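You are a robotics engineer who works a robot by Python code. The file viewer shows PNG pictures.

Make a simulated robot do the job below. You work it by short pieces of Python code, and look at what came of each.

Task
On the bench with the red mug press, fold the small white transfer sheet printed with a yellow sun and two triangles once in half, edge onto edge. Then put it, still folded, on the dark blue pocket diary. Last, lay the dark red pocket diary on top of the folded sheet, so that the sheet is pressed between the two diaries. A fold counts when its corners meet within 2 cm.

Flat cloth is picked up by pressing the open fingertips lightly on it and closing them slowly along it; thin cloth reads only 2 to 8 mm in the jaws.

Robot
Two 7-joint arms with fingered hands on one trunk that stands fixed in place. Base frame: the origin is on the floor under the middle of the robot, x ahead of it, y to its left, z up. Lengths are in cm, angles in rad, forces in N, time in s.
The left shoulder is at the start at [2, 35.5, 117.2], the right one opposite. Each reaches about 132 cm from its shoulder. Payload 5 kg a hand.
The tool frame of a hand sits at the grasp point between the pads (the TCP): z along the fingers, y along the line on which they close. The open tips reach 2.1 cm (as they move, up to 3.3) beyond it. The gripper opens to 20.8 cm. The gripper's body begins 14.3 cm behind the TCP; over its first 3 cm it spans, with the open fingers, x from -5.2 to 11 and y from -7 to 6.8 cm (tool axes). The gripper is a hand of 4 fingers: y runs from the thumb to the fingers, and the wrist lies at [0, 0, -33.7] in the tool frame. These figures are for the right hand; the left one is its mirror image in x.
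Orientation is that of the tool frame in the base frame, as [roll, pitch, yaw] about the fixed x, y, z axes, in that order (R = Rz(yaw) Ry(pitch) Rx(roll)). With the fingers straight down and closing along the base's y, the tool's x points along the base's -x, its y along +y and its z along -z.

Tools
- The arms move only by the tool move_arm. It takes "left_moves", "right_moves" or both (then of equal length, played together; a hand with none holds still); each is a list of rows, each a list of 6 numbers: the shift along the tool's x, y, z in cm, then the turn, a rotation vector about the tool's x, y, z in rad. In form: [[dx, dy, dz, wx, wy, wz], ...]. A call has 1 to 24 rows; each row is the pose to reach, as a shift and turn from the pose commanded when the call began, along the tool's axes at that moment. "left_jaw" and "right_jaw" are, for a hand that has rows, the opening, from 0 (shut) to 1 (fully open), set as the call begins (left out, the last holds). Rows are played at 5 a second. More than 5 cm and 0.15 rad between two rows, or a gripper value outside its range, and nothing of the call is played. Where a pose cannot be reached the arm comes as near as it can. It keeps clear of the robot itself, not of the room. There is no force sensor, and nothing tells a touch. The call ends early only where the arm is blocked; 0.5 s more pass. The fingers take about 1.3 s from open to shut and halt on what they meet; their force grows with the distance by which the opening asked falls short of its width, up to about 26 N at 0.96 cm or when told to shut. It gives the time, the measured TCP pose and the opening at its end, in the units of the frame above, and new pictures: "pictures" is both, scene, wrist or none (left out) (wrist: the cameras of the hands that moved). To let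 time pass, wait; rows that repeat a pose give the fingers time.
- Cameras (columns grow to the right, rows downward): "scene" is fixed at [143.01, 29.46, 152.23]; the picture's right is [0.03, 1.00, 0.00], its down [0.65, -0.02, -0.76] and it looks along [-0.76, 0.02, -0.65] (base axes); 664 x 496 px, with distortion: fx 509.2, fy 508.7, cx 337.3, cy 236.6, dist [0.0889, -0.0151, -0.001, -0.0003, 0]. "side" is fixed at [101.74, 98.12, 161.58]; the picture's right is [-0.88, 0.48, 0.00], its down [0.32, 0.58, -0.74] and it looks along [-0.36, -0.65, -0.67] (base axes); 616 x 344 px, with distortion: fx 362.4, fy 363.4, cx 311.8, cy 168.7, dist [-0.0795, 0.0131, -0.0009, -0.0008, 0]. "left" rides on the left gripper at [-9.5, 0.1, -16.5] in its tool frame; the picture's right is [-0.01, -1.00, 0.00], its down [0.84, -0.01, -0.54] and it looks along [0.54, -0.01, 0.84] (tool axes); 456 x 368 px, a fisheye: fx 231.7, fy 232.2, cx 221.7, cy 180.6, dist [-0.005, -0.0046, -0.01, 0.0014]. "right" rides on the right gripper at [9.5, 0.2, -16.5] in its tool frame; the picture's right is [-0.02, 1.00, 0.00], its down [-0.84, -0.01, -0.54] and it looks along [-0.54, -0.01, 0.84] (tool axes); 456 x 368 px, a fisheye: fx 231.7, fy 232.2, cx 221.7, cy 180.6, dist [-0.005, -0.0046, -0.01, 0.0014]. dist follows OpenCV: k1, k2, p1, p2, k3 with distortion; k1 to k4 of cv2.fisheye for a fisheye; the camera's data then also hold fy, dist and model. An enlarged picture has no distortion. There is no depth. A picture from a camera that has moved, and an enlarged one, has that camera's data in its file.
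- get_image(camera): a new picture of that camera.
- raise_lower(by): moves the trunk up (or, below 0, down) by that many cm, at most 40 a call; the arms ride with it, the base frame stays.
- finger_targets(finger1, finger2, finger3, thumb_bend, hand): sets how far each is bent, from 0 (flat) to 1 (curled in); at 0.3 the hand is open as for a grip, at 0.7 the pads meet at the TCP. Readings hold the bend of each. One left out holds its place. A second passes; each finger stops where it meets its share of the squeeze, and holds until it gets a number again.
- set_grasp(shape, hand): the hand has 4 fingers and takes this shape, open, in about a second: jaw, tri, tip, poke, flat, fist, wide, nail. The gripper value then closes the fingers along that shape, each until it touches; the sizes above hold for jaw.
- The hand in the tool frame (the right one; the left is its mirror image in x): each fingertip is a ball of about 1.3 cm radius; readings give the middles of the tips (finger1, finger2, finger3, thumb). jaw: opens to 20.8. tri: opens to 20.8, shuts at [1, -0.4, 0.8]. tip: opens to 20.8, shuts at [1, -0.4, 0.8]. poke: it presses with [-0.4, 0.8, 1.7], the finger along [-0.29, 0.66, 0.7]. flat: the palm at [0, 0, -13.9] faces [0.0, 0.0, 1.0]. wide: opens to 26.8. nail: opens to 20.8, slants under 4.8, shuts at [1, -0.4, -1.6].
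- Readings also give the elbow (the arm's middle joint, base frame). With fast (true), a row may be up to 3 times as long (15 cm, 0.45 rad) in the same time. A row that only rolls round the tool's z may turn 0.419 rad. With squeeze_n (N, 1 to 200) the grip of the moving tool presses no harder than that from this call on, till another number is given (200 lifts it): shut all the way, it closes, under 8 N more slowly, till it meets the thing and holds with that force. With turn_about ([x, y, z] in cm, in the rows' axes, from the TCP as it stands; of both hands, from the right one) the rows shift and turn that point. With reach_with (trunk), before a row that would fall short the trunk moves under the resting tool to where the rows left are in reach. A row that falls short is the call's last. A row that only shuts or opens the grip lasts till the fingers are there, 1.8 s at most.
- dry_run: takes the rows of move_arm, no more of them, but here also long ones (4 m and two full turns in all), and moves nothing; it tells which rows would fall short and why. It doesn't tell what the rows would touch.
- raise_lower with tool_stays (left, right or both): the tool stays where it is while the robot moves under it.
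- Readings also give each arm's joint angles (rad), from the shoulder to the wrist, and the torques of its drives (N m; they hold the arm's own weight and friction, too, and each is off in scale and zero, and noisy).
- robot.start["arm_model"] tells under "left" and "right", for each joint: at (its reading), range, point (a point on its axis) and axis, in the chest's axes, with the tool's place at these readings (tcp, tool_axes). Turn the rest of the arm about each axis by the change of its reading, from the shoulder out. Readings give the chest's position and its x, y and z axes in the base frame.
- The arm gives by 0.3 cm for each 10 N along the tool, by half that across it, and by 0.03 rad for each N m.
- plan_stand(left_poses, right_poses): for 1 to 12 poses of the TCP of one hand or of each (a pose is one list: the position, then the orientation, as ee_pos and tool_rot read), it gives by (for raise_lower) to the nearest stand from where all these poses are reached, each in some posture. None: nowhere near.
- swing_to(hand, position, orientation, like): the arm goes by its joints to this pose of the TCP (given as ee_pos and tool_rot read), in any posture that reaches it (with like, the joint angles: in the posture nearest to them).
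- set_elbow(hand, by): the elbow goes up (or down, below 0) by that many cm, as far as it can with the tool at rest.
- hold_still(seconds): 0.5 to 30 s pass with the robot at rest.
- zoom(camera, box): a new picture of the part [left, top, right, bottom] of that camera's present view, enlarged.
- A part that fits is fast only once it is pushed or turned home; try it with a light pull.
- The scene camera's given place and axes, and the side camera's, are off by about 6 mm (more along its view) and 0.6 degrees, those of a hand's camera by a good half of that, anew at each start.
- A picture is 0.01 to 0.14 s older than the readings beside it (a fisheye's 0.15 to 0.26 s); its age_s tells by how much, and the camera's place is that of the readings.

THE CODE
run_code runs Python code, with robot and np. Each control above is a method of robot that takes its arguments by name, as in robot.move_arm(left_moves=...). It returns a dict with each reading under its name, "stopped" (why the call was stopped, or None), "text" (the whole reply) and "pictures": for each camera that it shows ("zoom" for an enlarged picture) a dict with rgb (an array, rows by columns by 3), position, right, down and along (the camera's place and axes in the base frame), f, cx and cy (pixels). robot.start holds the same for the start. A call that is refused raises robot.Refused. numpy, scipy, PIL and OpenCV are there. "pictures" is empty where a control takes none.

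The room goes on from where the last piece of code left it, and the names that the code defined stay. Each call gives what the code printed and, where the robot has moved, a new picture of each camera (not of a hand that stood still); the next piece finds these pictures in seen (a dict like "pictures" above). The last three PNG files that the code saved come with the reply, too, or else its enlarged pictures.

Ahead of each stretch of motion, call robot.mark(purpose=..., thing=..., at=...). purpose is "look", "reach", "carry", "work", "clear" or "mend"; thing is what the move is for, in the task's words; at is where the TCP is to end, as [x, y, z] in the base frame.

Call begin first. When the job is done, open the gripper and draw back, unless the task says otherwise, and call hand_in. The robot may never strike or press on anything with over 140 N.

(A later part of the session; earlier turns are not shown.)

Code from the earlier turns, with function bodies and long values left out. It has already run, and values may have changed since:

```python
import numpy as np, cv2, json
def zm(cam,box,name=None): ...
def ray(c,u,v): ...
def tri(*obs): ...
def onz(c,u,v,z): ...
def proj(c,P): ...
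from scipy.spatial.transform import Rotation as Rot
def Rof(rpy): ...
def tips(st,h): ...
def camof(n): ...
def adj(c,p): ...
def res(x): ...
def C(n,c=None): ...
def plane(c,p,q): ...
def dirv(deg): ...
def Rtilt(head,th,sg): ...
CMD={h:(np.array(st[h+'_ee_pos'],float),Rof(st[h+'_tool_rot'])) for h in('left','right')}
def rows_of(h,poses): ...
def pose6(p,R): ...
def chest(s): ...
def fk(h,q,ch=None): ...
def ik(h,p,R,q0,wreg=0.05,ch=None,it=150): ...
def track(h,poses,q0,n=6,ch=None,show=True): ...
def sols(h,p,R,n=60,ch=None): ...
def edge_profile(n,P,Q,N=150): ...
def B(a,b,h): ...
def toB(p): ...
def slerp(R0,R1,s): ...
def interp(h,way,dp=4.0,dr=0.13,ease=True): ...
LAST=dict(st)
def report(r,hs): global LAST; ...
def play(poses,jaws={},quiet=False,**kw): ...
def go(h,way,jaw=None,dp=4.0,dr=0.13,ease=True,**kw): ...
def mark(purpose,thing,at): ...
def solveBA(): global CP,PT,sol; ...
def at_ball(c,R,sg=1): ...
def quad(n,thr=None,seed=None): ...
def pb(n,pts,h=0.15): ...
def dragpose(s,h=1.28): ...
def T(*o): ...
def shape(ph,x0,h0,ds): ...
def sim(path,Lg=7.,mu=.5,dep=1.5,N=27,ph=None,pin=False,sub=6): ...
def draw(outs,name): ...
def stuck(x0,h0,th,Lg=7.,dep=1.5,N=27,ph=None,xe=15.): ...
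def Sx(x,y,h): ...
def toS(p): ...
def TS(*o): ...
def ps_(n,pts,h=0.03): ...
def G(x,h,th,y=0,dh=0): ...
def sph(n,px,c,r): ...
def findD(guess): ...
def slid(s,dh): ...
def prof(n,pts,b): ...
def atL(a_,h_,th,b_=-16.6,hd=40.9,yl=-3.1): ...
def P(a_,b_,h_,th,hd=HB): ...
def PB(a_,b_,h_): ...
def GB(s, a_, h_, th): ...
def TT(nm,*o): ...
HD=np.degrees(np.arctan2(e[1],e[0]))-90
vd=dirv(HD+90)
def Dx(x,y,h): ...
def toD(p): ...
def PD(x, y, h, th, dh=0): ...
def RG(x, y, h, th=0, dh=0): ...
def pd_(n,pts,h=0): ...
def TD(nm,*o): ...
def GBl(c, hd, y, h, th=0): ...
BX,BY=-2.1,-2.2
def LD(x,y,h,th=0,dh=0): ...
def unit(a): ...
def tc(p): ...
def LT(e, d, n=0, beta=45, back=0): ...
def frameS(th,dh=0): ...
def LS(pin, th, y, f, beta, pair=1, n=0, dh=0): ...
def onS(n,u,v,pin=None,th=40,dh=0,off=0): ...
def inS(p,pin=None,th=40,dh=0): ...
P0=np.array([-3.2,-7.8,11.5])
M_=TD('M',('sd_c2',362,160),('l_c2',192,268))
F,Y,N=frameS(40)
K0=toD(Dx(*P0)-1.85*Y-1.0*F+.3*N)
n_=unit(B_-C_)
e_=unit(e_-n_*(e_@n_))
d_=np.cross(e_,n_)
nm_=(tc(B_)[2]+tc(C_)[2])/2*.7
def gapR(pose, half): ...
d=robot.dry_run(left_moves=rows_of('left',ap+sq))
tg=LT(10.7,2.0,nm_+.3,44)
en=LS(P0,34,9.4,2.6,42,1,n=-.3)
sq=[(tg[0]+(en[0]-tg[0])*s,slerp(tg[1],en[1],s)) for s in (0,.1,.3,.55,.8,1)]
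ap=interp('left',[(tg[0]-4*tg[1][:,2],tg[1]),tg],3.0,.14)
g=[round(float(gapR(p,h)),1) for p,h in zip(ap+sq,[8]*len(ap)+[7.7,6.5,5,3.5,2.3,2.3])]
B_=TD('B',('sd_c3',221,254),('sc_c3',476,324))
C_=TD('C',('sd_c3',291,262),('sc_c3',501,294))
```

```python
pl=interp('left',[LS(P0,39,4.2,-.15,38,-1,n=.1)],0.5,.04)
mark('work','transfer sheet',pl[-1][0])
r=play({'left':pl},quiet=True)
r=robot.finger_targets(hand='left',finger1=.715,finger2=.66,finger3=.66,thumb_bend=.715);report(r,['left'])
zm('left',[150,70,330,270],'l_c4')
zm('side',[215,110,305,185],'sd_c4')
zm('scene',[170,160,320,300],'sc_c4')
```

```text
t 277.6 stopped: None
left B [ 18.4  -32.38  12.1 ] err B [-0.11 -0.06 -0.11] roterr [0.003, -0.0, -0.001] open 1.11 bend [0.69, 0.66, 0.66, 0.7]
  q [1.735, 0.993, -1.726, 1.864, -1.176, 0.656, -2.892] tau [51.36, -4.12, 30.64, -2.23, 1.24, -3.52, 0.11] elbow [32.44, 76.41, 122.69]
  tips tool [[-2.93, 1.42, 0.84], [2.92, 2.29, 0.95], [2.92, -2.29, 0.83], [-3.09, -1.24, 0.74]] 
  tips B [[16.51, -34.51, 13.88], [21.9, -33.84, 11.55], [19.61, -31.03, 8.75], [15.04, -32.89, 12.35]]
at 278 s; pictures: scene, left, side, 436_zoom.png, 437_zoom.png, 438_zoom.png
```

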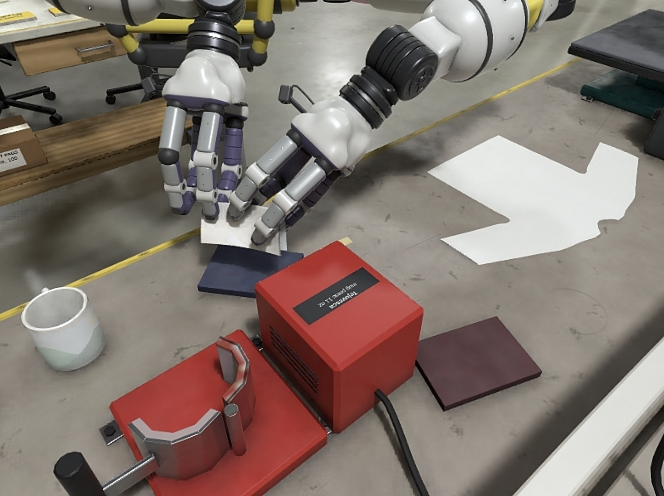

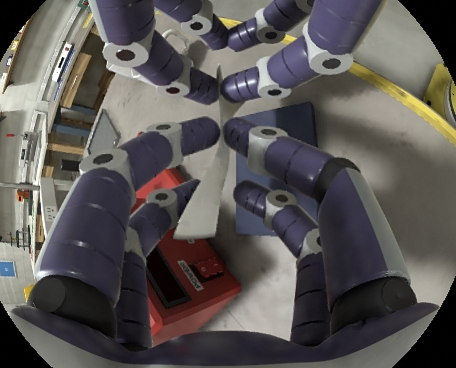

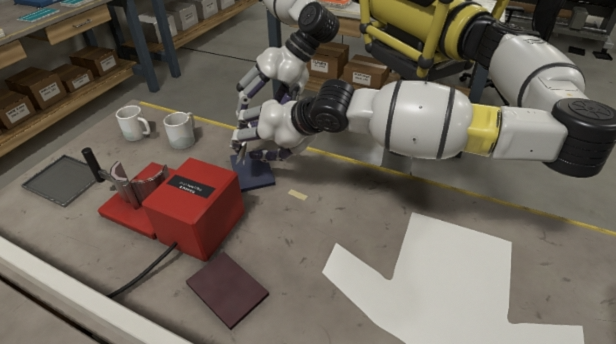

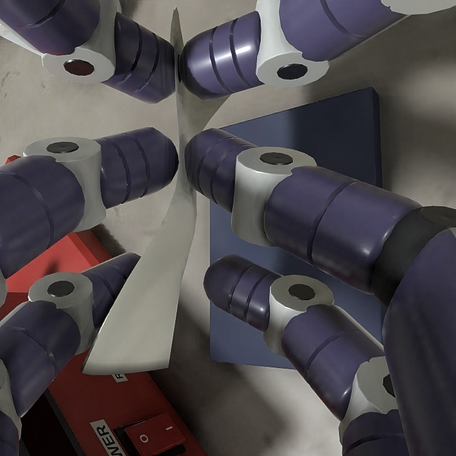

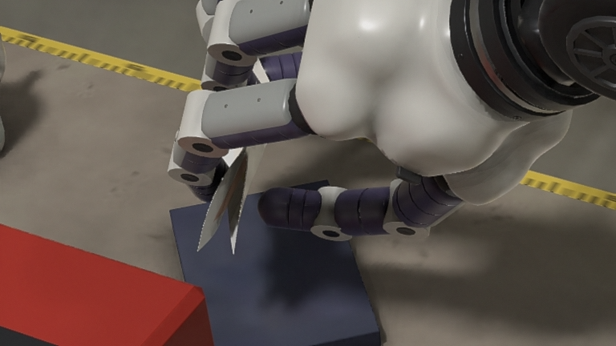

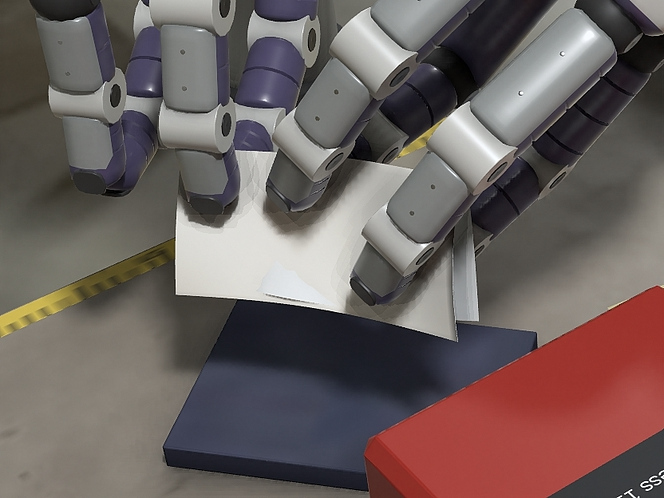

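```python
B_=TD('B',('sd_c4',197,251),('sc_c4',457,342));C_=TD('C',('sd_c4',232,254),('sc_c4',477,320))
print(inS(B_),inS(C_),np.linalg.norm(B_-P0),np.linalg.norm(C_-P0),np.linalg.norm(B_-C_))
for uv in [(176,295),(176,195),(240,151),(275,152),(370,160),(425,166),(260,301),(400,324)]: print(uv,onS('sc_c4',*uv))
print([inS(toD(t)).tolist() for t in tips(LAST,'left')])
zm('right',[170,130,310,300],'r_c4')
zm('scene',[205,195,300,265],'sc_c5')
```

```text
B [2.53 4.6  8.36] [0.04, 0.04]
C [0.58 5.01 7.99] [0.02, 0.02]
[12.4   6.09  2.37] [12.81  5.12  0.65] 14.012053429475781 13.807076916591493 2.0199572432454787
(176, 295) [-1.63  5.66]
(176, 195) [-2.15  1.04]
(240, 151) [ 0.69 -1.31]
(275, 152) [ 2.36 -1.44]
(370, 160) [ 6.88 -1.54]
(425, 166) [ 9.48 -1.54]
(260, 301) [2.42 5.48]
(400, 324) [9.13 5.77]
[[4.06, -0.08, 1.44], [8.6, 3.63, 2.23], [8.68, 3.44, -2.34], [4.0, -0.31, -1.22]]
at 281 s; pictures: 440_zoom.png, 441_zoom.png
```

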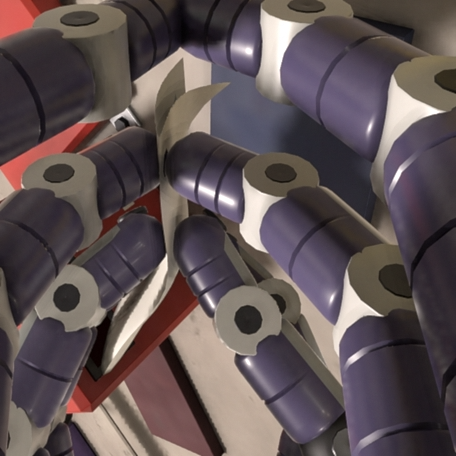

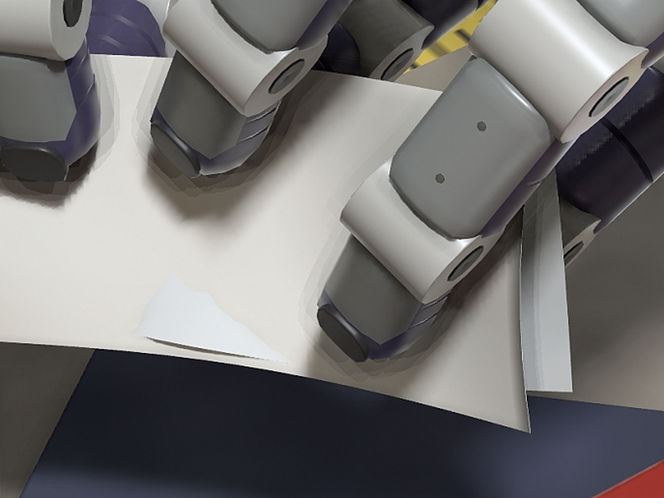

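```python
r=play({'left':[CMD['left']]*2},{'left':0.0},squeeze_n=12)
def PR(x,y,h,lean=7,dh=0):  # right hand pressing: middle between the inner pair's tips' centres, D frame
    R=Rot.from_rotvec(dirv(HD+dh)*np.radians(lean)).as_matrix()@Rtilt(HD+dh,0,-1)
    return Dx(x,y,h)-R@np.array([-2.9,0,.85]),R
def LL(x,y,h,th,dh=-41):    # left hand by its -x pair, pairs level
    R=Rtilt(HD+dh,th,1);return Dx(x,y,h)-R@np.array([-2.9,0,.85]),R
print(PR(-1.9,-8.7,1.2)[1][:,2]@vd)
rw=[PD(-3.2,-13,11.5,40),PR(-3,-17,12,7),PR(-1.9,-8.7,5),PR(-1.9,-8.7,1.2)]
lw=[CMD['left'],LL(-2,-3.8,7,60),LL(-4,-3.8,2.4,36),LL(-4,-3.8,2.4,36)]
d=robot.dry_run(left_moves=rows_of('left',lw),right_moves=rows_of('right',rw));print(d['text'])
for g in (3,4):
    l2=[LL(-8,3,10,36),LD(BX,18,14),LD(BX,0.75+g+5,9),LD(BX,0.75+g,5),LD(BX,0.75+g,1.5)]
    d=robot.dry_run(left_moves=rows_of('left',lw+l2),right_moves=rows_of('right',rw+[rw[-1]]*5));print(g,d['text'])
```

```text
t 283.5 stopped: None
left B [ 18.57 -32.46  12.26] err B [ 0.06 -0.14  0.05] roterr [0.003, -0.0, -0.001] open 0.0 bend [0.68, 0.7, 0.69, 0.7]
  q [1.735, 0.995, -1.726, 1.864, -1.175, 0.658, -2.894] tau [52.54, -4.02, 32.94, -4.52, 1.05, -4.24, 0.12] elbow [32.57, 76.21, 122.79]
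  tips tool [[-2.88, 1.79, 0.89], [2.92, 1.26, 0.89], [2.84, -1.41, 0.96], [-3.06, -0.86, 0.91]] 
  tips B [[16.9, -34.84, 14.22], [21.56, -33.26, 11.1], [20.13, -31.75, 9.42], [15.4, -33.32, 12.63]]
0.12186934340514749
left hand would fall short: row 2, 3, 4 (row 2: joint 7 at its end (1 is at the shoulder); short by 1.3 cm and 0.192 rad; another posture of the arm reaches the last pose; with reach_with the robot looks for a place from which the rows are in reach)
left fingertips at the last pose, as now bent (base frame): [[76.8, 15.4, 92.8], [81.2, 19.3, 92.4], [79.9, 21.0, 90.9], [75.4, 17.1, 91.3]]
right fingertips at the last pose, as now bent (base frame): [[74.7, 6.0, 89.8], [76.3, 11.6, 90.7], [78.5, 11.1, 90.3], [76.5, 5.5, 89.9]]
3 left hand would fall short: row 2, 3, 4, 5, 6 (row 2: joint 7 at its end (1 is at the shoulder); short by 1.3 cm and 0.192 rad; another posture of the arm reaches the last pose; with reach_with the robot looks for a place from which the rows are in reach)
left fingertips at the last pose, as now bent (base frame): [[80.5, 20.4, 90.9], [81.2, 26.2, 90.8], [78.7, 26.7, 90.8], [77.9, 20.9, 90.9]]
right fingertips at the last pose, as now bent (base frame): [[74.7, 6.0, 89.8], [76.3, 11.6, 90.7], [78.5, 11.1, 90.3], [76.5, 5.5, 89.9]]
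4 left hand would fall short: row 2, 3, 4, 5, 6 (row 2: joint 7 at its end (1 is at the shoulder); short by 1.3 cm and 0.192 rad; another posture of the arm reaches the last pose; with reach_with the robot looks for a place from which the rows are in reach)
left fingertips at the last pose, as now bent (base frame): [[80.6, 21.4, 90.9], [81.3, 27.2, 90.9], [78.9, 27.7, 90.8], [78.1, 21.9, 90.9]]
right fingertips at the last pose, as now bent (base frame): [[74.7, 6.0, 89.8], [76.3, 11.6, 90.7], [78.5, 11.1, 90.3], [76.5, 5.5, 89.9]]
at 284 s; pictures: scene, left, side
```

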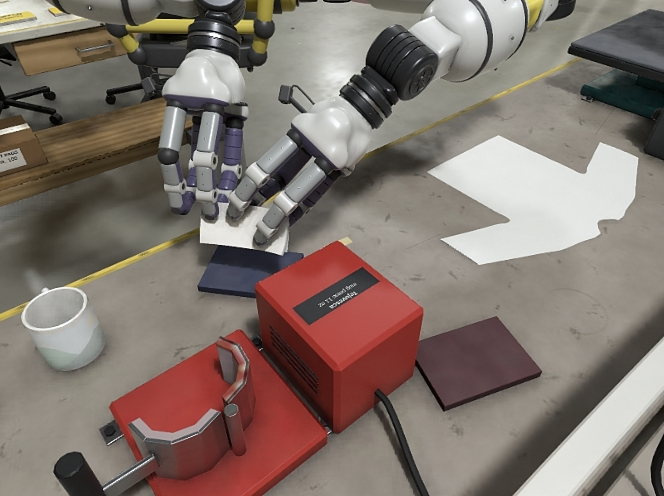

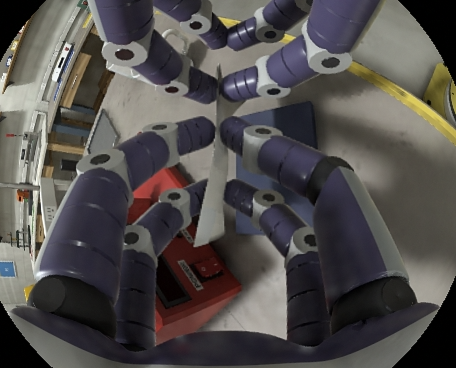

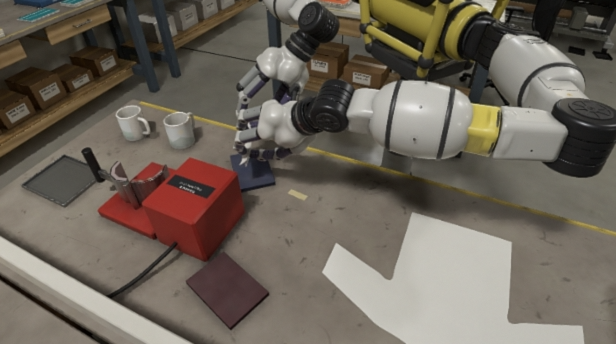

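```python
CH=(np.array(LAST['chest position']),np.array(LAST['chest axes']).T)
q0=np.array(LAST['left_joint angles'])
def ik2(h,p,R,q0,ez=None):
    q=np.array(q0,float)
    for _ in range(200):
        pp,RR,pts,ax=fk(h,q)
        e=np.r_[(p-pp)/30,Rot.from_matrix(R@RR.T).as_rotvec()]
        J=np.vstack([np.cross(ax,pp-pts).T/30,ax.T])
        if ez is not None:
            Je=np.cross(ax,pts[3]-pts)[:,2]/30;Je[3:]=0;J=np.vstack([J,Je]);e=np.r_[e,(ez-pts[3][2])/30]
        if np.linalg.norm(e)<1e-4: break
        dq=J.T@np.linalg.solve(J@J.T+.03**2*np.eye(len(e)),e);q+=dq*min(1,.2/np.abs(dq).max())
    return q.round(2),round(np.linalg.norm(e),3),pts[3].round(0)
for th,h in ((60,7),(45,4),(36,2.4),(28,2.1)):
    for ez in (None,105,112,120,128,136):
        print(th,ez,*ik2('left',*LL(-3.5,-3.8,h,th),q0,ez))
```

```text
60 None [ 1.69  1.05 -1.81  2.   -1.64  0.38 -3.07] 0.0 [ 31.  78. 121.]
60 105 [ 1.06  0.99 -1.03  2.   -1.76  0.73 -3.16] 0.0 [ 30.  77. 105.]
60 112 [ 1.33  1.05 -1.36  2.   -1.71  0.57 -3.11] 0.0 [ 30.  78. 112.]
60 120 [ 1.66  1.05 -1.77  2.   -1.64  0.39 -3.07] 0.0 [ 31.  78. 120.]
60 128 [ 1.96  0.98 -2.15  2.   -1.56  0.21 -3.06] 0.0 [ 31.  76. 128.]
60 136 [ 2.18  0.86 -2.47  2.   -0.57  0.02 -3.93] 0.0 [ 32.  73. 136.]
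45 None [ 1.77  0.93 -1.83  1.93 -1.56  0.65 -3.06] 0.0 [ 35.  74. 124.]
45 105 [ 1.13  0.87 -1.01  1.93 -1.79  1.08 -3.11] 0.0 [ 35.  73. 105.]
45 112 [ 1.35  0.93 -1.3   1.93 -1.71  0.92 -3.08] 0.0 [ 35.  74. 112.]
45 120 [ 1.64  0.95 -1.66  1.93 -1.61  0.74 -3.06] 0.0 [ 35.  75. 120.]
45 128 [ 1.91  0.9  -2.01  1.93 -1.49  0.56 -3.06] 0.0 [ 35.  73. 128.]
45 136 [ 2.13  0.8  -2.32  1.93 -1.3   0.37 -3.14] 0.0 [ 35.  70. 136.]
36 None [ 1.8   0.85 -1.84  1.86 -1.5   0.81 -3.05] 0.0 [ 38.  71. 126.]
36 105 [ 1.17  0.78 -1.01  1.86 -1.8   1.28 -3.1 ] 0.0 [ 38.  69. 105.]
36 112 [ 1.37  0.85 -1.28  1.86 -1.7   1.12 -3.07] 0.0 [ 38.  71. 112.]
36 120 [ 1.63  0.87 -1.61  1.86 -1.59  0.94 -3.05] 0.0 [ 38.  72. 120.]
36 128 [ 1.88  0.83 -1.94  1.86 -1.46  0.76 -3.06] 0.0 [ 38.  71. 128.]
36 136 [ 2.1   0.74 -2.24  1.86 -1.28  0.57 -3.12] 0.0 [ 37.  68. 136.]
28 None [ 1.84  0.76 -1.85  1.79 -1.44  0.95 -3.06] 0.0 [ 40.  68. 128.]
28 105 [ 1.2   0.69 -0.98  1.79 -1.82  1.47 -3.09] 0.0 [ 41.  65. 105.]
28 112 [ 1.38  0.76 -1.24  1.79 -1.7   1.31 -3.06] 0.0 [ 41.  68. 112.]
28 120 [ 1.62  0.79 -1.55  1.79 -1.57  1.12 -3.05] 0.0 [ 41.  69. 120.]
28 128 [ 1.85  0.76 -1.87  1.79 -1.43  0.94 -3.06] 0.0 [ 40.  68. 128.]
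28 136 [ 2.07  0.68 -2.17  1.79 -1.25  0.75 -3.12] 0.0 [ 40.  65. 136.]
at 284 s; pictures: none, as the robot has not moved
```

```python
pl=interp('left',[LS(P0,39,4.2,-.15,26,-1,n=.1)],0.6,.06)
rw=[PD(-3.2,-13,11.5,40),PR(-3,-17,12,7),PR(-1.9,-8.7,5),PR(-1.9,-8.7,1.2)]
lw=[pl[-1],LL(-2,-3.8,7,60,-28),LL(-4,-3.8,2.4,36,-28),LL(-4,-3.8,2.4,36,-28)]
ok=True
for g in (3,4):
    l2=[LL(-8,1,10,36,-28),LD(BX,18,14),LD(BX,0.75+g+5,9),LD(BX,0.75+g,5),LD(BX,0.75+g,1.5)]
    d=robot.dry_run(left_moves=rows_of('left',pl+lw+l2),right_moves=rows_of('right',[CMD['right']]*len(pl)+rw+[rw[-1]]*5));print(len(pl),g,d['text'])
```

```text
5 3 every row is in reach
left fingertips at the last pose, as now bent (base frame): [[80.4, 20.4, 90.9], [81.1, 26.2, 90.9], [78.8, 26.7, 90.8], [78.0, 20.9, 90.9]]
right fingertips at the last pose, as now bent (base frame): [[74.7, 6.0, 89.8], [76.3, 11.6, 90.7], [78.5, 11.1, 90.3], [76.5, 5.5, 89.9]]
5 4 every row is in reach
left fingertips at the last pose, as now bent (base frame): [[80.6, 21.4, 90.9], [81.3, 27.2, 90.9], [79.0, 27.7, 90.8], [78.2, 21.8, 90.9]]
right fingertips at the last pose, as now bent (base frame): [[74.7, 6.0, 89.8], [76.3, 11.6, 90.7], [78.5, 11.1, 90.3], [76.5, 5.5, 89.9]]
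at 287 s; pictures: scene, side
```

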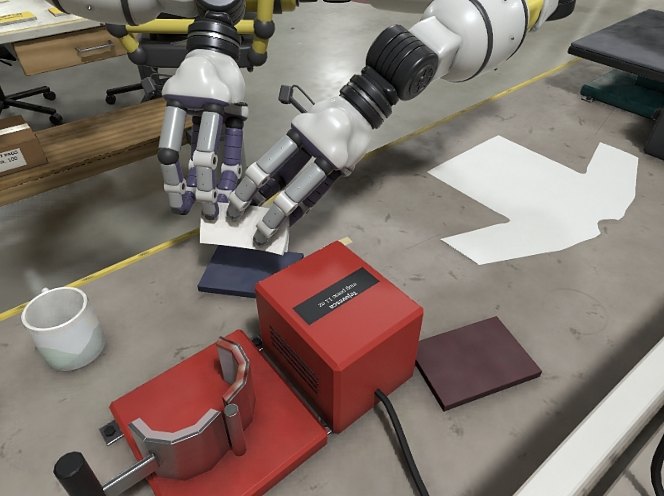

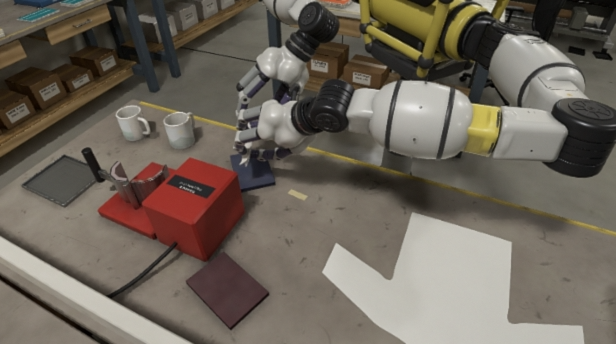

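```python
mark('work','transfer sheet',pl[-1][0])
r=robot.finger_targets(hand='left',finger1=.70,finger2=.675,finger3=.675,thumb_bend=.725)
r=play({'left':pl},quiet=True)
r=play({'left':[CMD['left']]*2},{'left':0.0},squeeze_n=12)
zm('right',[170,130,310,300],'r_c6')
zm('side',[215,110,305,185],'sd_c6')
zm('scene',[190,180,310,270],'sc_c6')
```

```text
t 291.1 stopped: None
left B [ 18.45 -31.92  12.64] err B [ 0.06 -0.   -0.04] roterr [0.001, 0.002, 0.001] open 0.0 bend [0.69, 0.7, 0.7, 0.7]
  q [1.895, 0.953, -1.854, 1.972, -1.543, 0.695, -2.457] tau [50.99, -6.69, 31.97, -6.94, -0.38, -3.56, 0.21] elbow [33.1, 74.94, 127.85]
  tips tool [[-2.94, 1.32, 0.95], [2.89, 1.42, 0.89], [2.88, -1.28, 0.84], [-2.99, -1.29, 0.96]] 
  tips B [[16.61, -34.48, 13.8], [21.69, -32.32, 11.93], [20.32, -30.69, 10.27], [15.26, -32.97, 12.17]]
at 292 s; pictures: scene, left, side, 453_zoom.png, 454_zoom.png, 455_zoom.png
```

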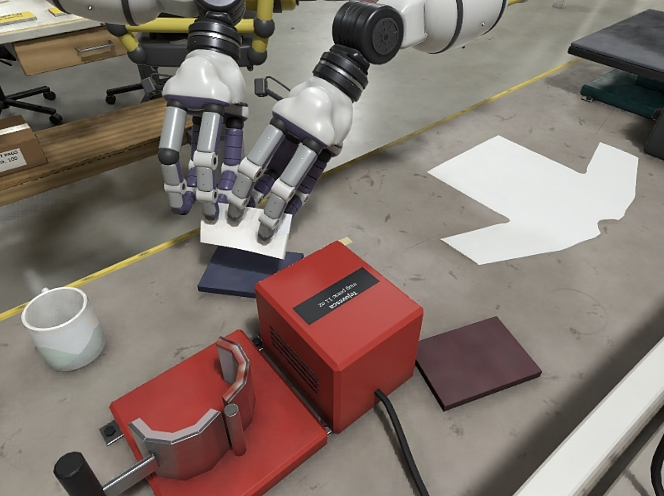

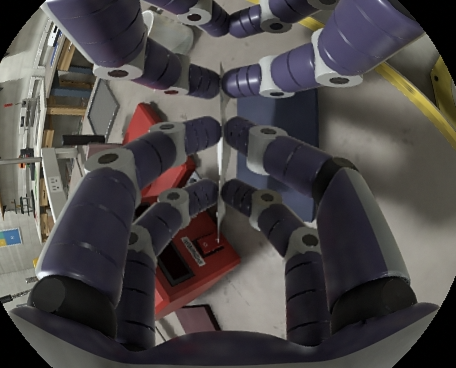

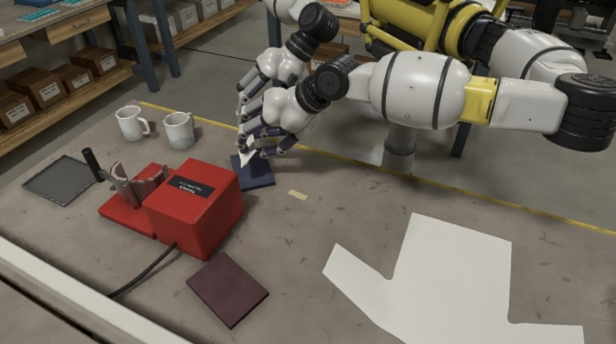

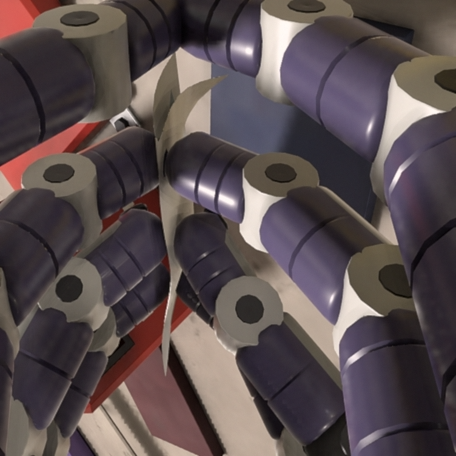

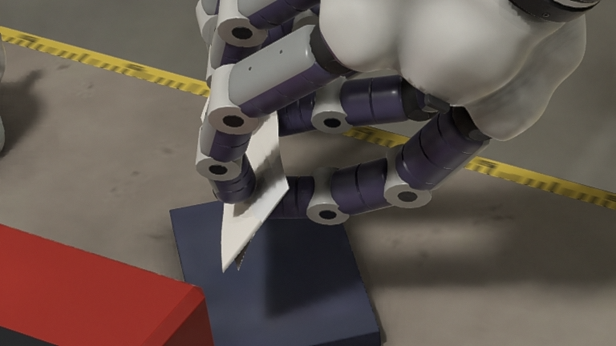

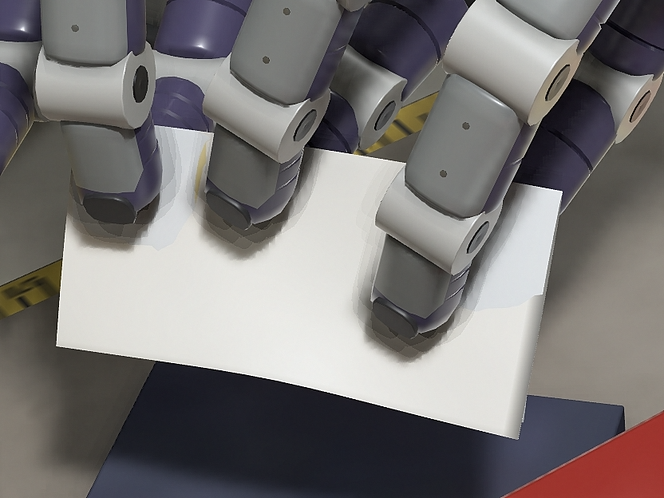

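```python
pts={k:onS('sc_c6',*uv) for k,uv in dict(A=(56,346),E=(66,200),K0=(160,126),Km=(385,158),K1=(562,191),B=(518,439),Fm=(290,383)).items()};print(pts)
B_=TD('B',('sd_c6',222,273),('sc_c6',518,439));C_=TD('C',('sd_c6',238,271),('sc_c6',525,423));K1_=TD('K1',('sd_c6',289,188),('sc_c6',562,191));A_=TD('A',('r_c6',175,50),('sc_c6',56,346))
print(inS(B_),inS(C_),inS(K1_),inS(A_),np.linalg.norm(B_-C_))
print([inS(toD(t)).tolist() for t in tips(LAST,'left')])
```

```text
{'A': array([-1.87,  5.62]), 'E': array([-2.04,  1.25]), 'K0': array([ 0.61, -1.25]), 'Km': array([ 7.56, -1.03]), 'K1': array([12.95, -0.63]), 'B': array([12.46,  6.72]), 'Fm': array([5.43, 5.88])}
B [1.31 4.72 6.51] [0.02, 0.02]
C [0.38 4.67 6.34] [0.01, 0.01]
K1 [-3.21  5.27 12.29] [0.01, 0.01]
A [ 0.34 -9.82  7.08] [0.1, 0.1]
[12.52  6.72  0.25] [12.47  6.26 -0.57] [13.07 -0.61  0.5 ] [-2.02  5.66 -0.13] 0.9444910102450511
[[4.16, 0.01, 1.42], [9.43, 2.5, 1.49], [9.45, 2.41, -1.21], [4.11, -0.05, -1.19]]
at 292 s; pictures: none, as the robot has not moved
```

```python
DH=-22;fw=np.array([np.cos(np.radians(DH)),np.sin(np.radians(DH))]);lf=np.array([-fw[1],fw[0]]);LP=np.array([-3.96,-3.5])
def LW(a,b,h,th): p=LP+a*fw+b*lf;return LL(p[0],p[1],h,th,DH)
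pr=[CMD['right']]*2+interp('right',[PD(-3.5,-13,11.7,39),PR(-2.5,-14.5,10,7),PR(-1.9,-12.8,6,7)],1.8,.11)
la=interp('left',[LW(2.3,1,9,52)],1.5,.1)+[LW(2.4,1,7.2,57),LW(2.0,.9,5.8,56),LW(1.4,.6,4.7,50),LW(.8,.3,3.7,44),LW(.3,.1,2.9,39),LW(0,0,2.45,36)]
pl=[CMD['left']]*6+la
n=max(len(pl),len(pr));print(len(pl),len(pr));pl+=[pl[-1]]*(n-len(pl));pr+=[pr[-1]]*(n-len(pr))
d=robot.dry_run(left_moves=rows_of('left',pl),right_moves=rows_of('right',pr));print(d['text'])
if 'every row is in reach' in d['text']:
    mark('carry','folded transfer sheet',pl[-1][0])
    r=play({'left':pl,'right':pr},{'right':0.11})
    zm('right',[140,150,300,300],'r_d1')
    zm('side',[215,125,295,190],'sd_d1')
    zm('scene',[170,210,320,310],'sc_d1')
```

```text
17 15
every row is in reach
left fingertips at the last pose, as now bent (base frame): [[77.0, 16.3, 92.5], [80.2, 21.1, 92.5], [78.5, 22.2, 91.0], [75.2, 17.4, 91.1]]
right fingertips at the last pose, as now bent (base frame): [[73.9, 2.0, 94.6], [75.4, 7.6, 95.5], [77.7, 7.1, 95.1], [75.7, 1.5, 94.7]]
t 299.4 stopped: None
left B [ 18.12 -31.65   4.54] err B [ 0.02 -0.06  0.01] roterr [-0.006, -0.001, 0.002] open 0.0 bend [0.7, 0.7, 0.7, 0.7]
  q [1.929, 0.82, -1.983, 2.011, -1.831, 0.819, -2.407] tau [51.77, -6.76, 27.35, -4.01, -1.08, -1.94, 0.02] elbow [37.44, 70.68, 130.09]
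  tips tool [[-2.94, 1.32, 0.95], [2.87, 1.24, 0.94], [2.84, -1.18, 0.88], [-3.0, -1.17, 0.94]] 
  tips B [[15.85, -34.12, 4.56], [21.34, -32.22, 4.52], [20.68, -30.34, 3.13], [15.15, -32.23, 3.09]]
right B [  7.51 -42.64   7.78] err B [-0.   -0.12 -0.11] roterr [-0.0, 0.004, 0.003] open 2.29 bend [0.66, 0.65, 0.66, 0.66]
  q [1.7, 0.175, -1.536, 1.323, -1.438, 1.539, 1.367] tau [84.73, -0.73, 21.55, -5.74, -0.2, -0.14, -0.58] elbow [52.36, -40.8, 125.0]
  tips tool [[2.84, 2.45, 0.87], [-2.89, 2.45, 0.72], [-2.9, -2.5, 0.79], [2.95, -2.39, 0.92]] 
  tips B [[3.85, -42.54, 6.58], [8.17, -38.86, 7.41], [11.39, -42.62, 7.34], [6.91, -46.29, 6.52]]
at 299 s; pictures: scene, right, left, side, 459_zoom.png, 460_zoom.png, 461_zoom.png
```

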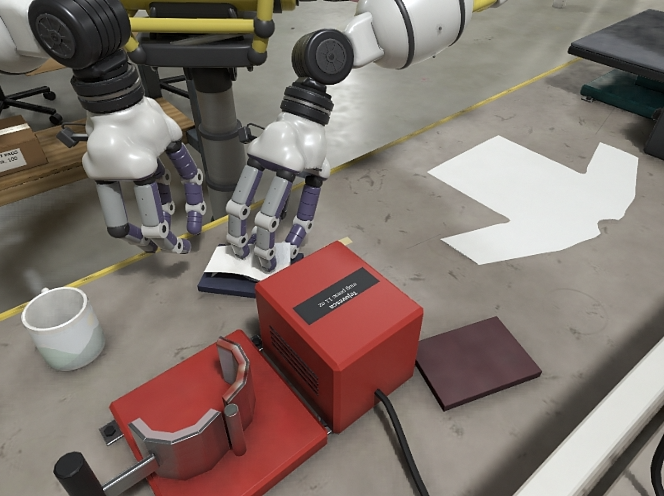

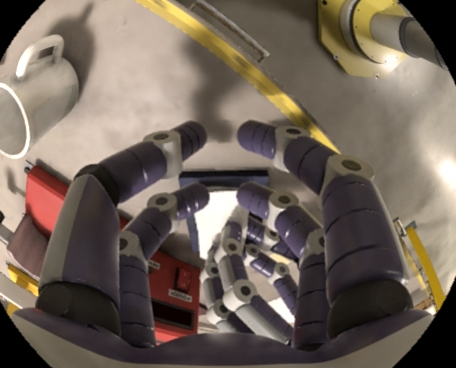

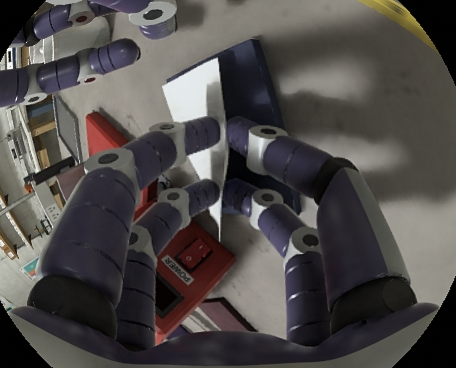

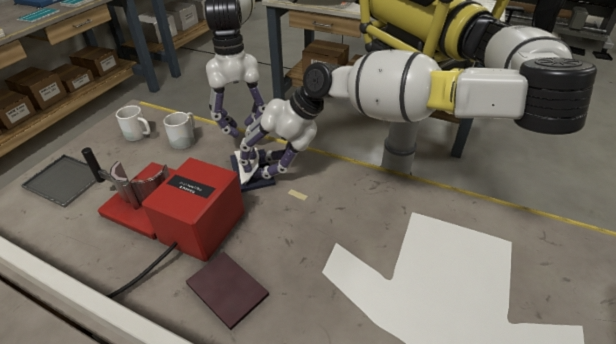

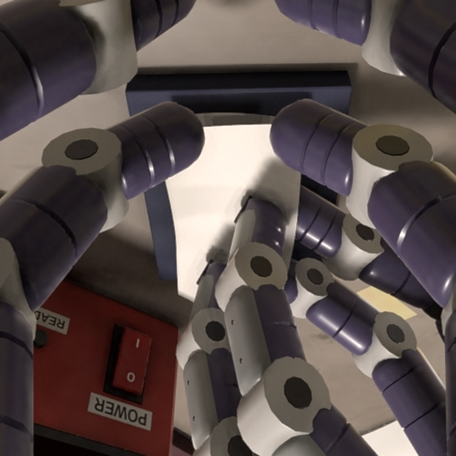

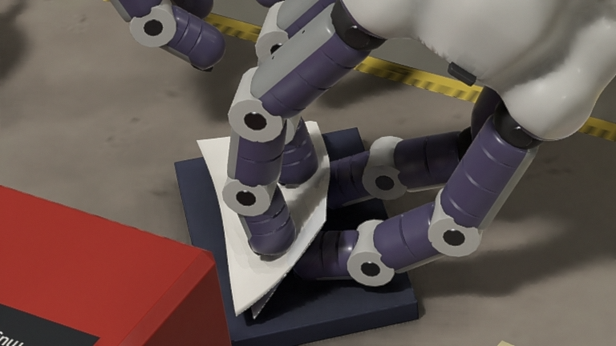

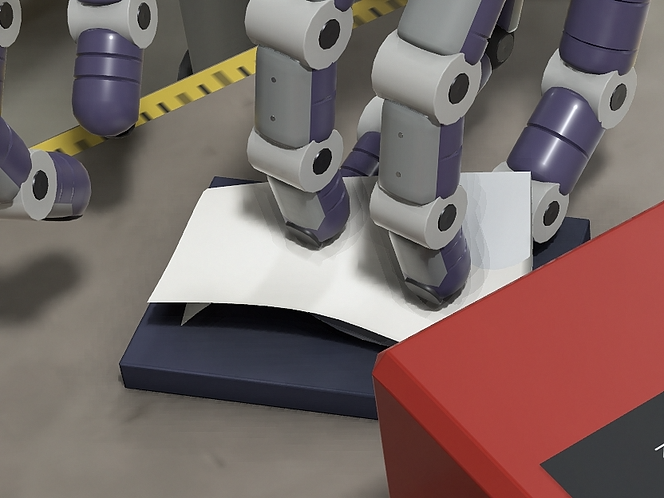

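```python
A_=TD('A',('sd_d1',197,140),('sc_d1',148,302));K0_=TD('K0',('sd_d1',316,122),('sc_d1',206,189))
pd_('sc_d1',[(182,326)],0.1);pd_('sc_d1',[(120,366)],0)
pd_('sd_d1',[(250,320)],0.1);pd_('sd_d1',[(236,316)],1.2)
K1_=TD('K1',('sd_d1',327,224),('sc_d1',530,172))
zm('right',[185,165,275,225],'r_d2');zm('left',[150,40,250,140],'l_d2');zm('scene',[195,235,255,295],'sc_d2')
```

```text
A [ 1.97 -9.28  2.07] [0.04, 0.04]
K0 [-5.01 -9.55  1.61] [0.01, 0.01]
sc_d1 (182, 326) [ 1.19 -8.52  0.1 ]
sc_d1 (120, 366) [  3.55 -10.13   0.  ]
sd_d1 (250, 320) [1.31 4.4  0.1 ]
sd_d1 (236, 316) [2.02 5.05 1.2 ]
K1 [-3.45  4.52  5.9 ] [0.06, 0.06]
at 299 s; pictures: 463_zoom.png, 464_zoom.png, 465_zoom.png
```

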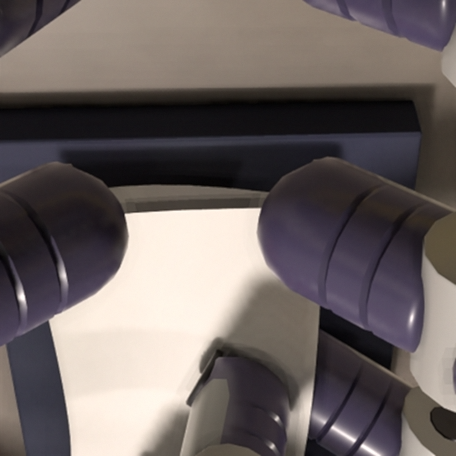

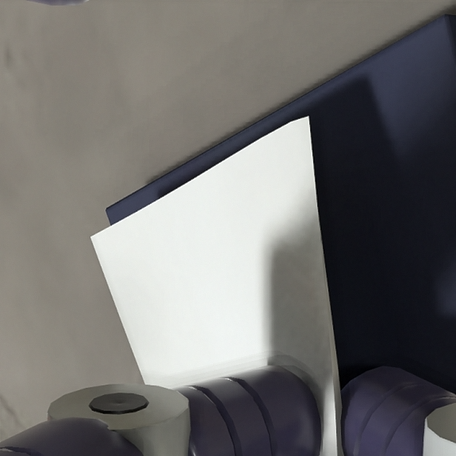

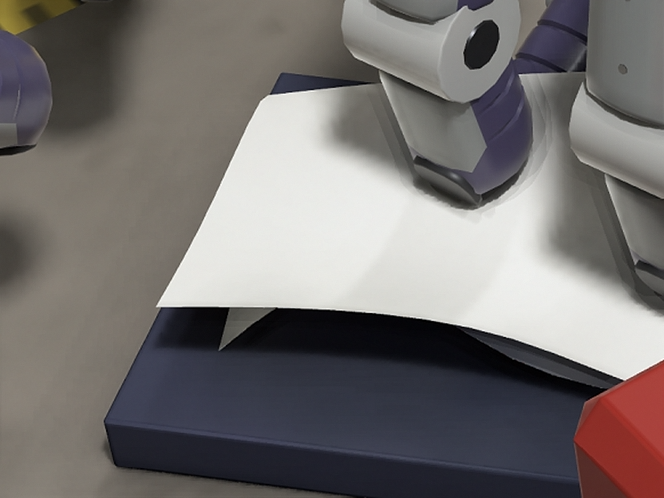

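```python
pr=interp('right',[PR(-1.7,-9.6,4.8),PR(-1.6,-8.6,3.9)],1.4,.1)+[PR(-1.7,-8.55,3.3),PR(-1.85,-8.5,2.8),PR(-1.95,-8.5,2.45),PR(-2.0,-8.5,2.2)]
k=len(pr)-4
pl=[CMD['left']]*k+[LW(-.63*s,0,2.45,36) for s in (.25,.55,.85,1)]
d=robot.dry_run(left_moves=rows_of('left',pl),right_moves=rows_of('right',pr));print(d['text'])
if 'every row is in reach' in d['text']:
    mark('reach','folded transfer sheet',pr[-1][0])
    r=play({'left':pl,'right':pr})
    zm('right',[165,150,285,250],'r_d3')
    zm('left',[140,40,260,150],'l_d3')
    zm('scene',[185,230,265,300],'sc_d3')
```

```text
every row is in reach
left fingertips at the last pose, as now bent (base frame): [[76.5, 16.6, 92.5], [79.7, 21.4, 92.5], [78.0, 22.6, 91.0], [74.7, 17.7, 91.1]]
right fingertips at the last pose, as now bent (base frame): [[73.4, 6.5, 90.8], [74.5, 12.2, 91.6], [79.4, 11.1, 91.6], [78.1, 5.4, 90.8]]
t 301.7 stopped: None
left B [ 17.96 -30.86   4.53] err B [ 0.05  0.13 -0.  ] roterr [-0.006, 0.006, 0.003] open 0.0 bend [0.7, 0.7, 0.7, 0.7]
  q [1.946, 0.827, -2.0, 2.026, -1.84, 0.817, -2.395] tau [52.68, -4.11, 29.78, -6.2, -0.8, -1.88, 0.17] elbow [36.84, 70.93, 130.46]
  tips tool [[-2.94, 1.32, 0.95], [2.87, 1.24, 0.94], [2.84, -1.18, 0.88], [-2.98, -1.27, 0.88]] 
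  tips B [[15.69, -33.34, 4.53], [21.17, -31.42, 4.53], [20.52, -29.55, 3.14], [14.98, -31.33, 3.05]]
right B [ 10.66 -39.58   4.22] err B [-0.06  0.07  0.13] roterr [-0.001, -0.002, 0.004] open 2.32 bend [0.66, 0.66, 0.66, 0.66]
  q [1.663, 0.096, -1.555, 1.244, -1.464, 1.501, 1.361] tau [82.06, 0.1, 20.37, -4.95, -0.08, 0.13, -0.7] elbow [52.95, -36.77, 123.14]
  tips tool [[2.84, 2.45, 0.87], [-2.93, 2.38, 0.67], [-2.9, -2.5, 0.79], [2.95, -2.39, 0.92]] 
  tips B [[7.01, -39.46, 3.01], [11.41, -35.83, 3.92], [14.55, -39.57, 3.79], [10.06, -43.22, 2.94]]
at 302 s; pictures: scene, right, left, side, 468_zoom.png, 469_zoom.png, 470_zoom.png
```

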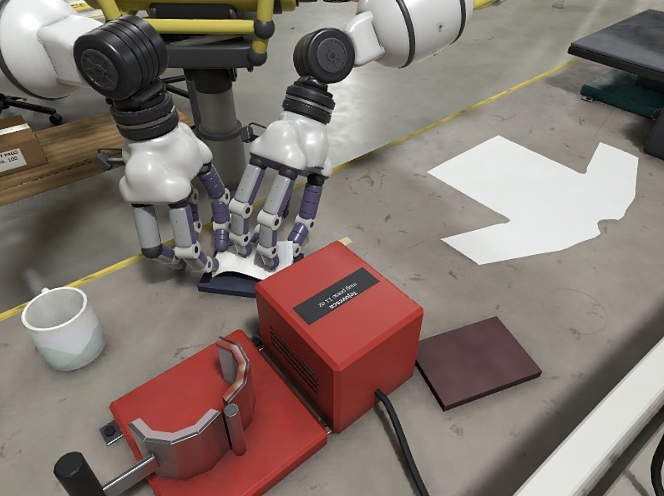

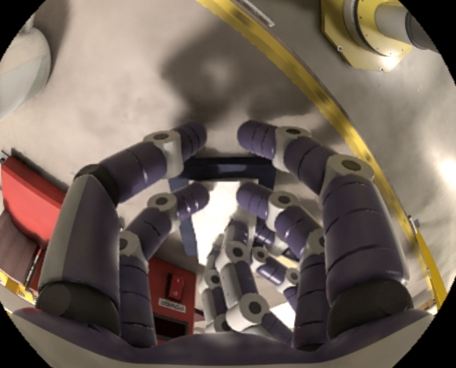

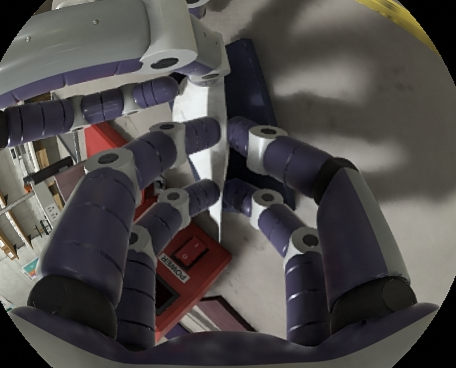

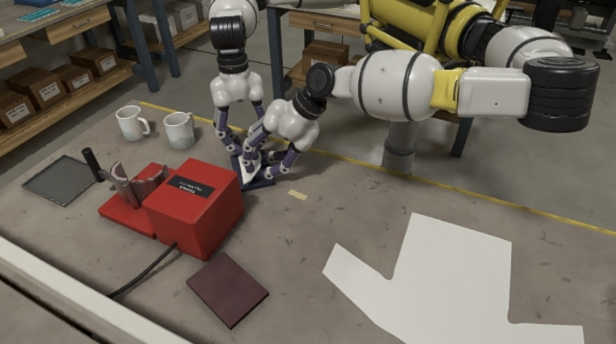

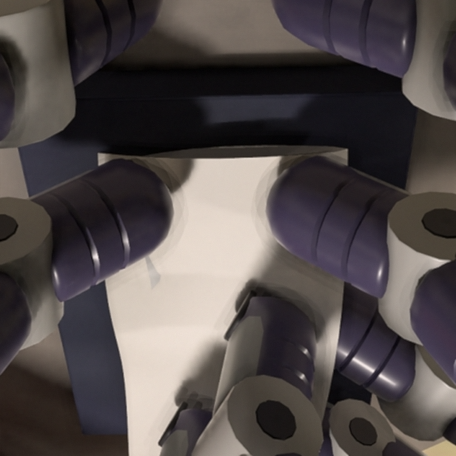

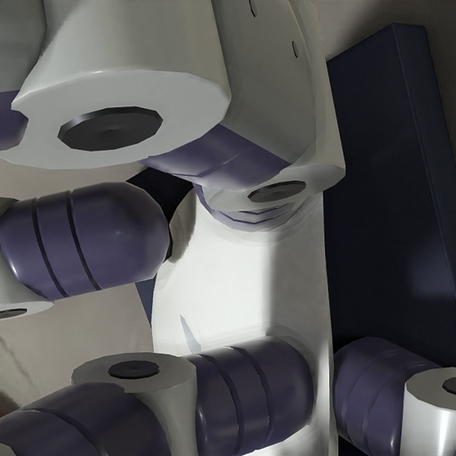

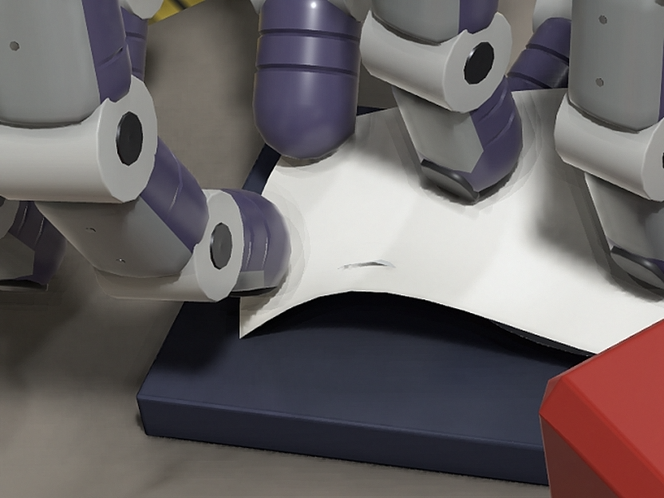

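```python
A_=TD('A',('r_d3',98,153),('sc_d3',240,338))
for h in (.3,.6,.9): pd_('r_d3',[(348,149),(230,158),(230,146)],h)
pd_('r_d3',[(240,96)],0)
print([toD(t).round(2).tolist() for t in tips(LAST,'right')])
```

```text
A [ 1.24 -8.38  0.12] [0.03, 0.03]
r_d3 (348, 149) [-5.66 -8.53  0.3 ]
r_d3 (230, 158) [-2.43 -8.27  0.3 ]
r_d3 (230, 146) [-2.43 -8.69  0.3 ]
r_d3 (348, 149) [-5.6  -8.78  0.6 ]
r_d3 (230, 158) [-2.43 -8.52  0.6 ]
r_d3 (230, 146) [-2.43 -8.94  0.6 ]
r_d3 (348, 149) [-5.54 -9.02  0.9 ]
r_d3 (230, 158) [-2.43 -8.77  0.9 ]
r_d3 (230, 146) [-2.43 -9.18  0.9 ]
r_d3 (240, 96) [ -2.71 -10.15   0.  ]
[[-4.56, -14.18, 1.61], [-4.46, -8.47, 2.53], [0.42, -8.51, 2.4], [0.28, -14.3, 1.54]]
at 302 s; pictures: none, as the robot has not moved
```

```python
def sh(p,dy): return (p[0]+vd*dy,p[1])
pl=[sh(CMD['left'],dy) for dy in (-.3,-.65,-.9)]
pr=[sh(CMD['right'],dy) for dy in (-.3,-.65,-.9)]+[PR(*w) for w in ((-2.0,-9.35,2.9),(-2.0,-9.1,3.55),(-2.1,-8.6,3.65),(-2.1,-8.55,3.2),(-2.1,-8.5,2.7),(-2.1,-8.45,2.25),(-2.1,-8.45,1.85))]
d=robot.dry_run(left_moves=rows_of('left',pl+[pl[-1]]*7),right_moves=rows_of('right',pr));print(d['text'])
if 'every row is in reach' in d['text']:
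    mark('reach','folded transfer sheet',pr[-1][0])
    r=play({'left':pl,'right':pr})
    print([toD(t).round(2).tolist() for t in tips(LAST,'right')])
    zm('right',[165,150,285,250],'r_d4')
    zm('side',[215,135,285,190],'sd_d4')
    zm('scene',[185,230,265,300],'sc_d4')
```

```text
every row is in reach
left fingertips at the last pose, as now bent (base frame): [[76.3, 15.8, 92.5], [79.5, 20.6, 92.5], [77.8, 21.7, 91.0], [74.4, 16.9, 91.1]]
right fingertips at the last pose, as now bent (base frame): [[73.3, 6.6, 90.5], [74.5, 12.2, 91.3], [79.3, 11.2, 91.3], [78.0, 5.5, 90.5]]
t 304.2 stopped: None
left B [ 17.15 -31.6    4.37] err B [-0.07 -0.03 -0.16] roterr [-0.003, 0.007, 0.009] open 0.0 bend [0.7, 0.7, 0.7, 0.7]
  q [1.943, 0.812, -1.997, 2.03, -1.85, 0.826, -2.374] tau [55.68, -8.32, 32.67, -6.17, -1.23, -3.34, 0.05] elbow [37.7, 70.03, 130.39]
  tips tool [[-2.94, 1.32, 0.95], [2.87, 1.24, 0.94], [2.84, -1.18, 0.88], [-2.95, -1.2, 0.95]] 
  tips B [[14.87, -34.07, 4.35], [20.36, -32.18, 4.38], [19.72, -30.29, 2.99], [14.23, -32.14, 2.86]]
right B [ 10.7  -39.46   4.32] err B [0.01 0.09 0.58] roterr [-0.004, -0.009, 0.001] open 2.25 bend [0.66, 0.66, 0.65, 0.66]
  q [1.662, 0.098, -1.552, 1.244, -1.463, 1.499, 1.358] tau [75.32, -2.21, 17.35, -4.23, -0.69, -0.57, -0.64] elbow [52.94, -36.75, 122.65]
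  tips tool [[2.84, 2.45, 0.87], [-2.93, 2.38, 0.67], [-2.9, -2.48, 0.83], [2.95, -2.39, 0.92]] 
  tips B [[7.05, -39.35, 3.1], [11.43, -35.71, 4.05], [14.58, -39.41, 3.87], [10.12, -43.1, 3.01]]
[[-4.61, -14.07, 1.7], [-4.54, -8.37, 2.65], [0.32, -8.38, 2.47], [0.23, -14.17, 1.62]]
at 304 s; pictures: scene, left, side, 474_zoom.png, 475_zoom.png, 476_zoom.png
```

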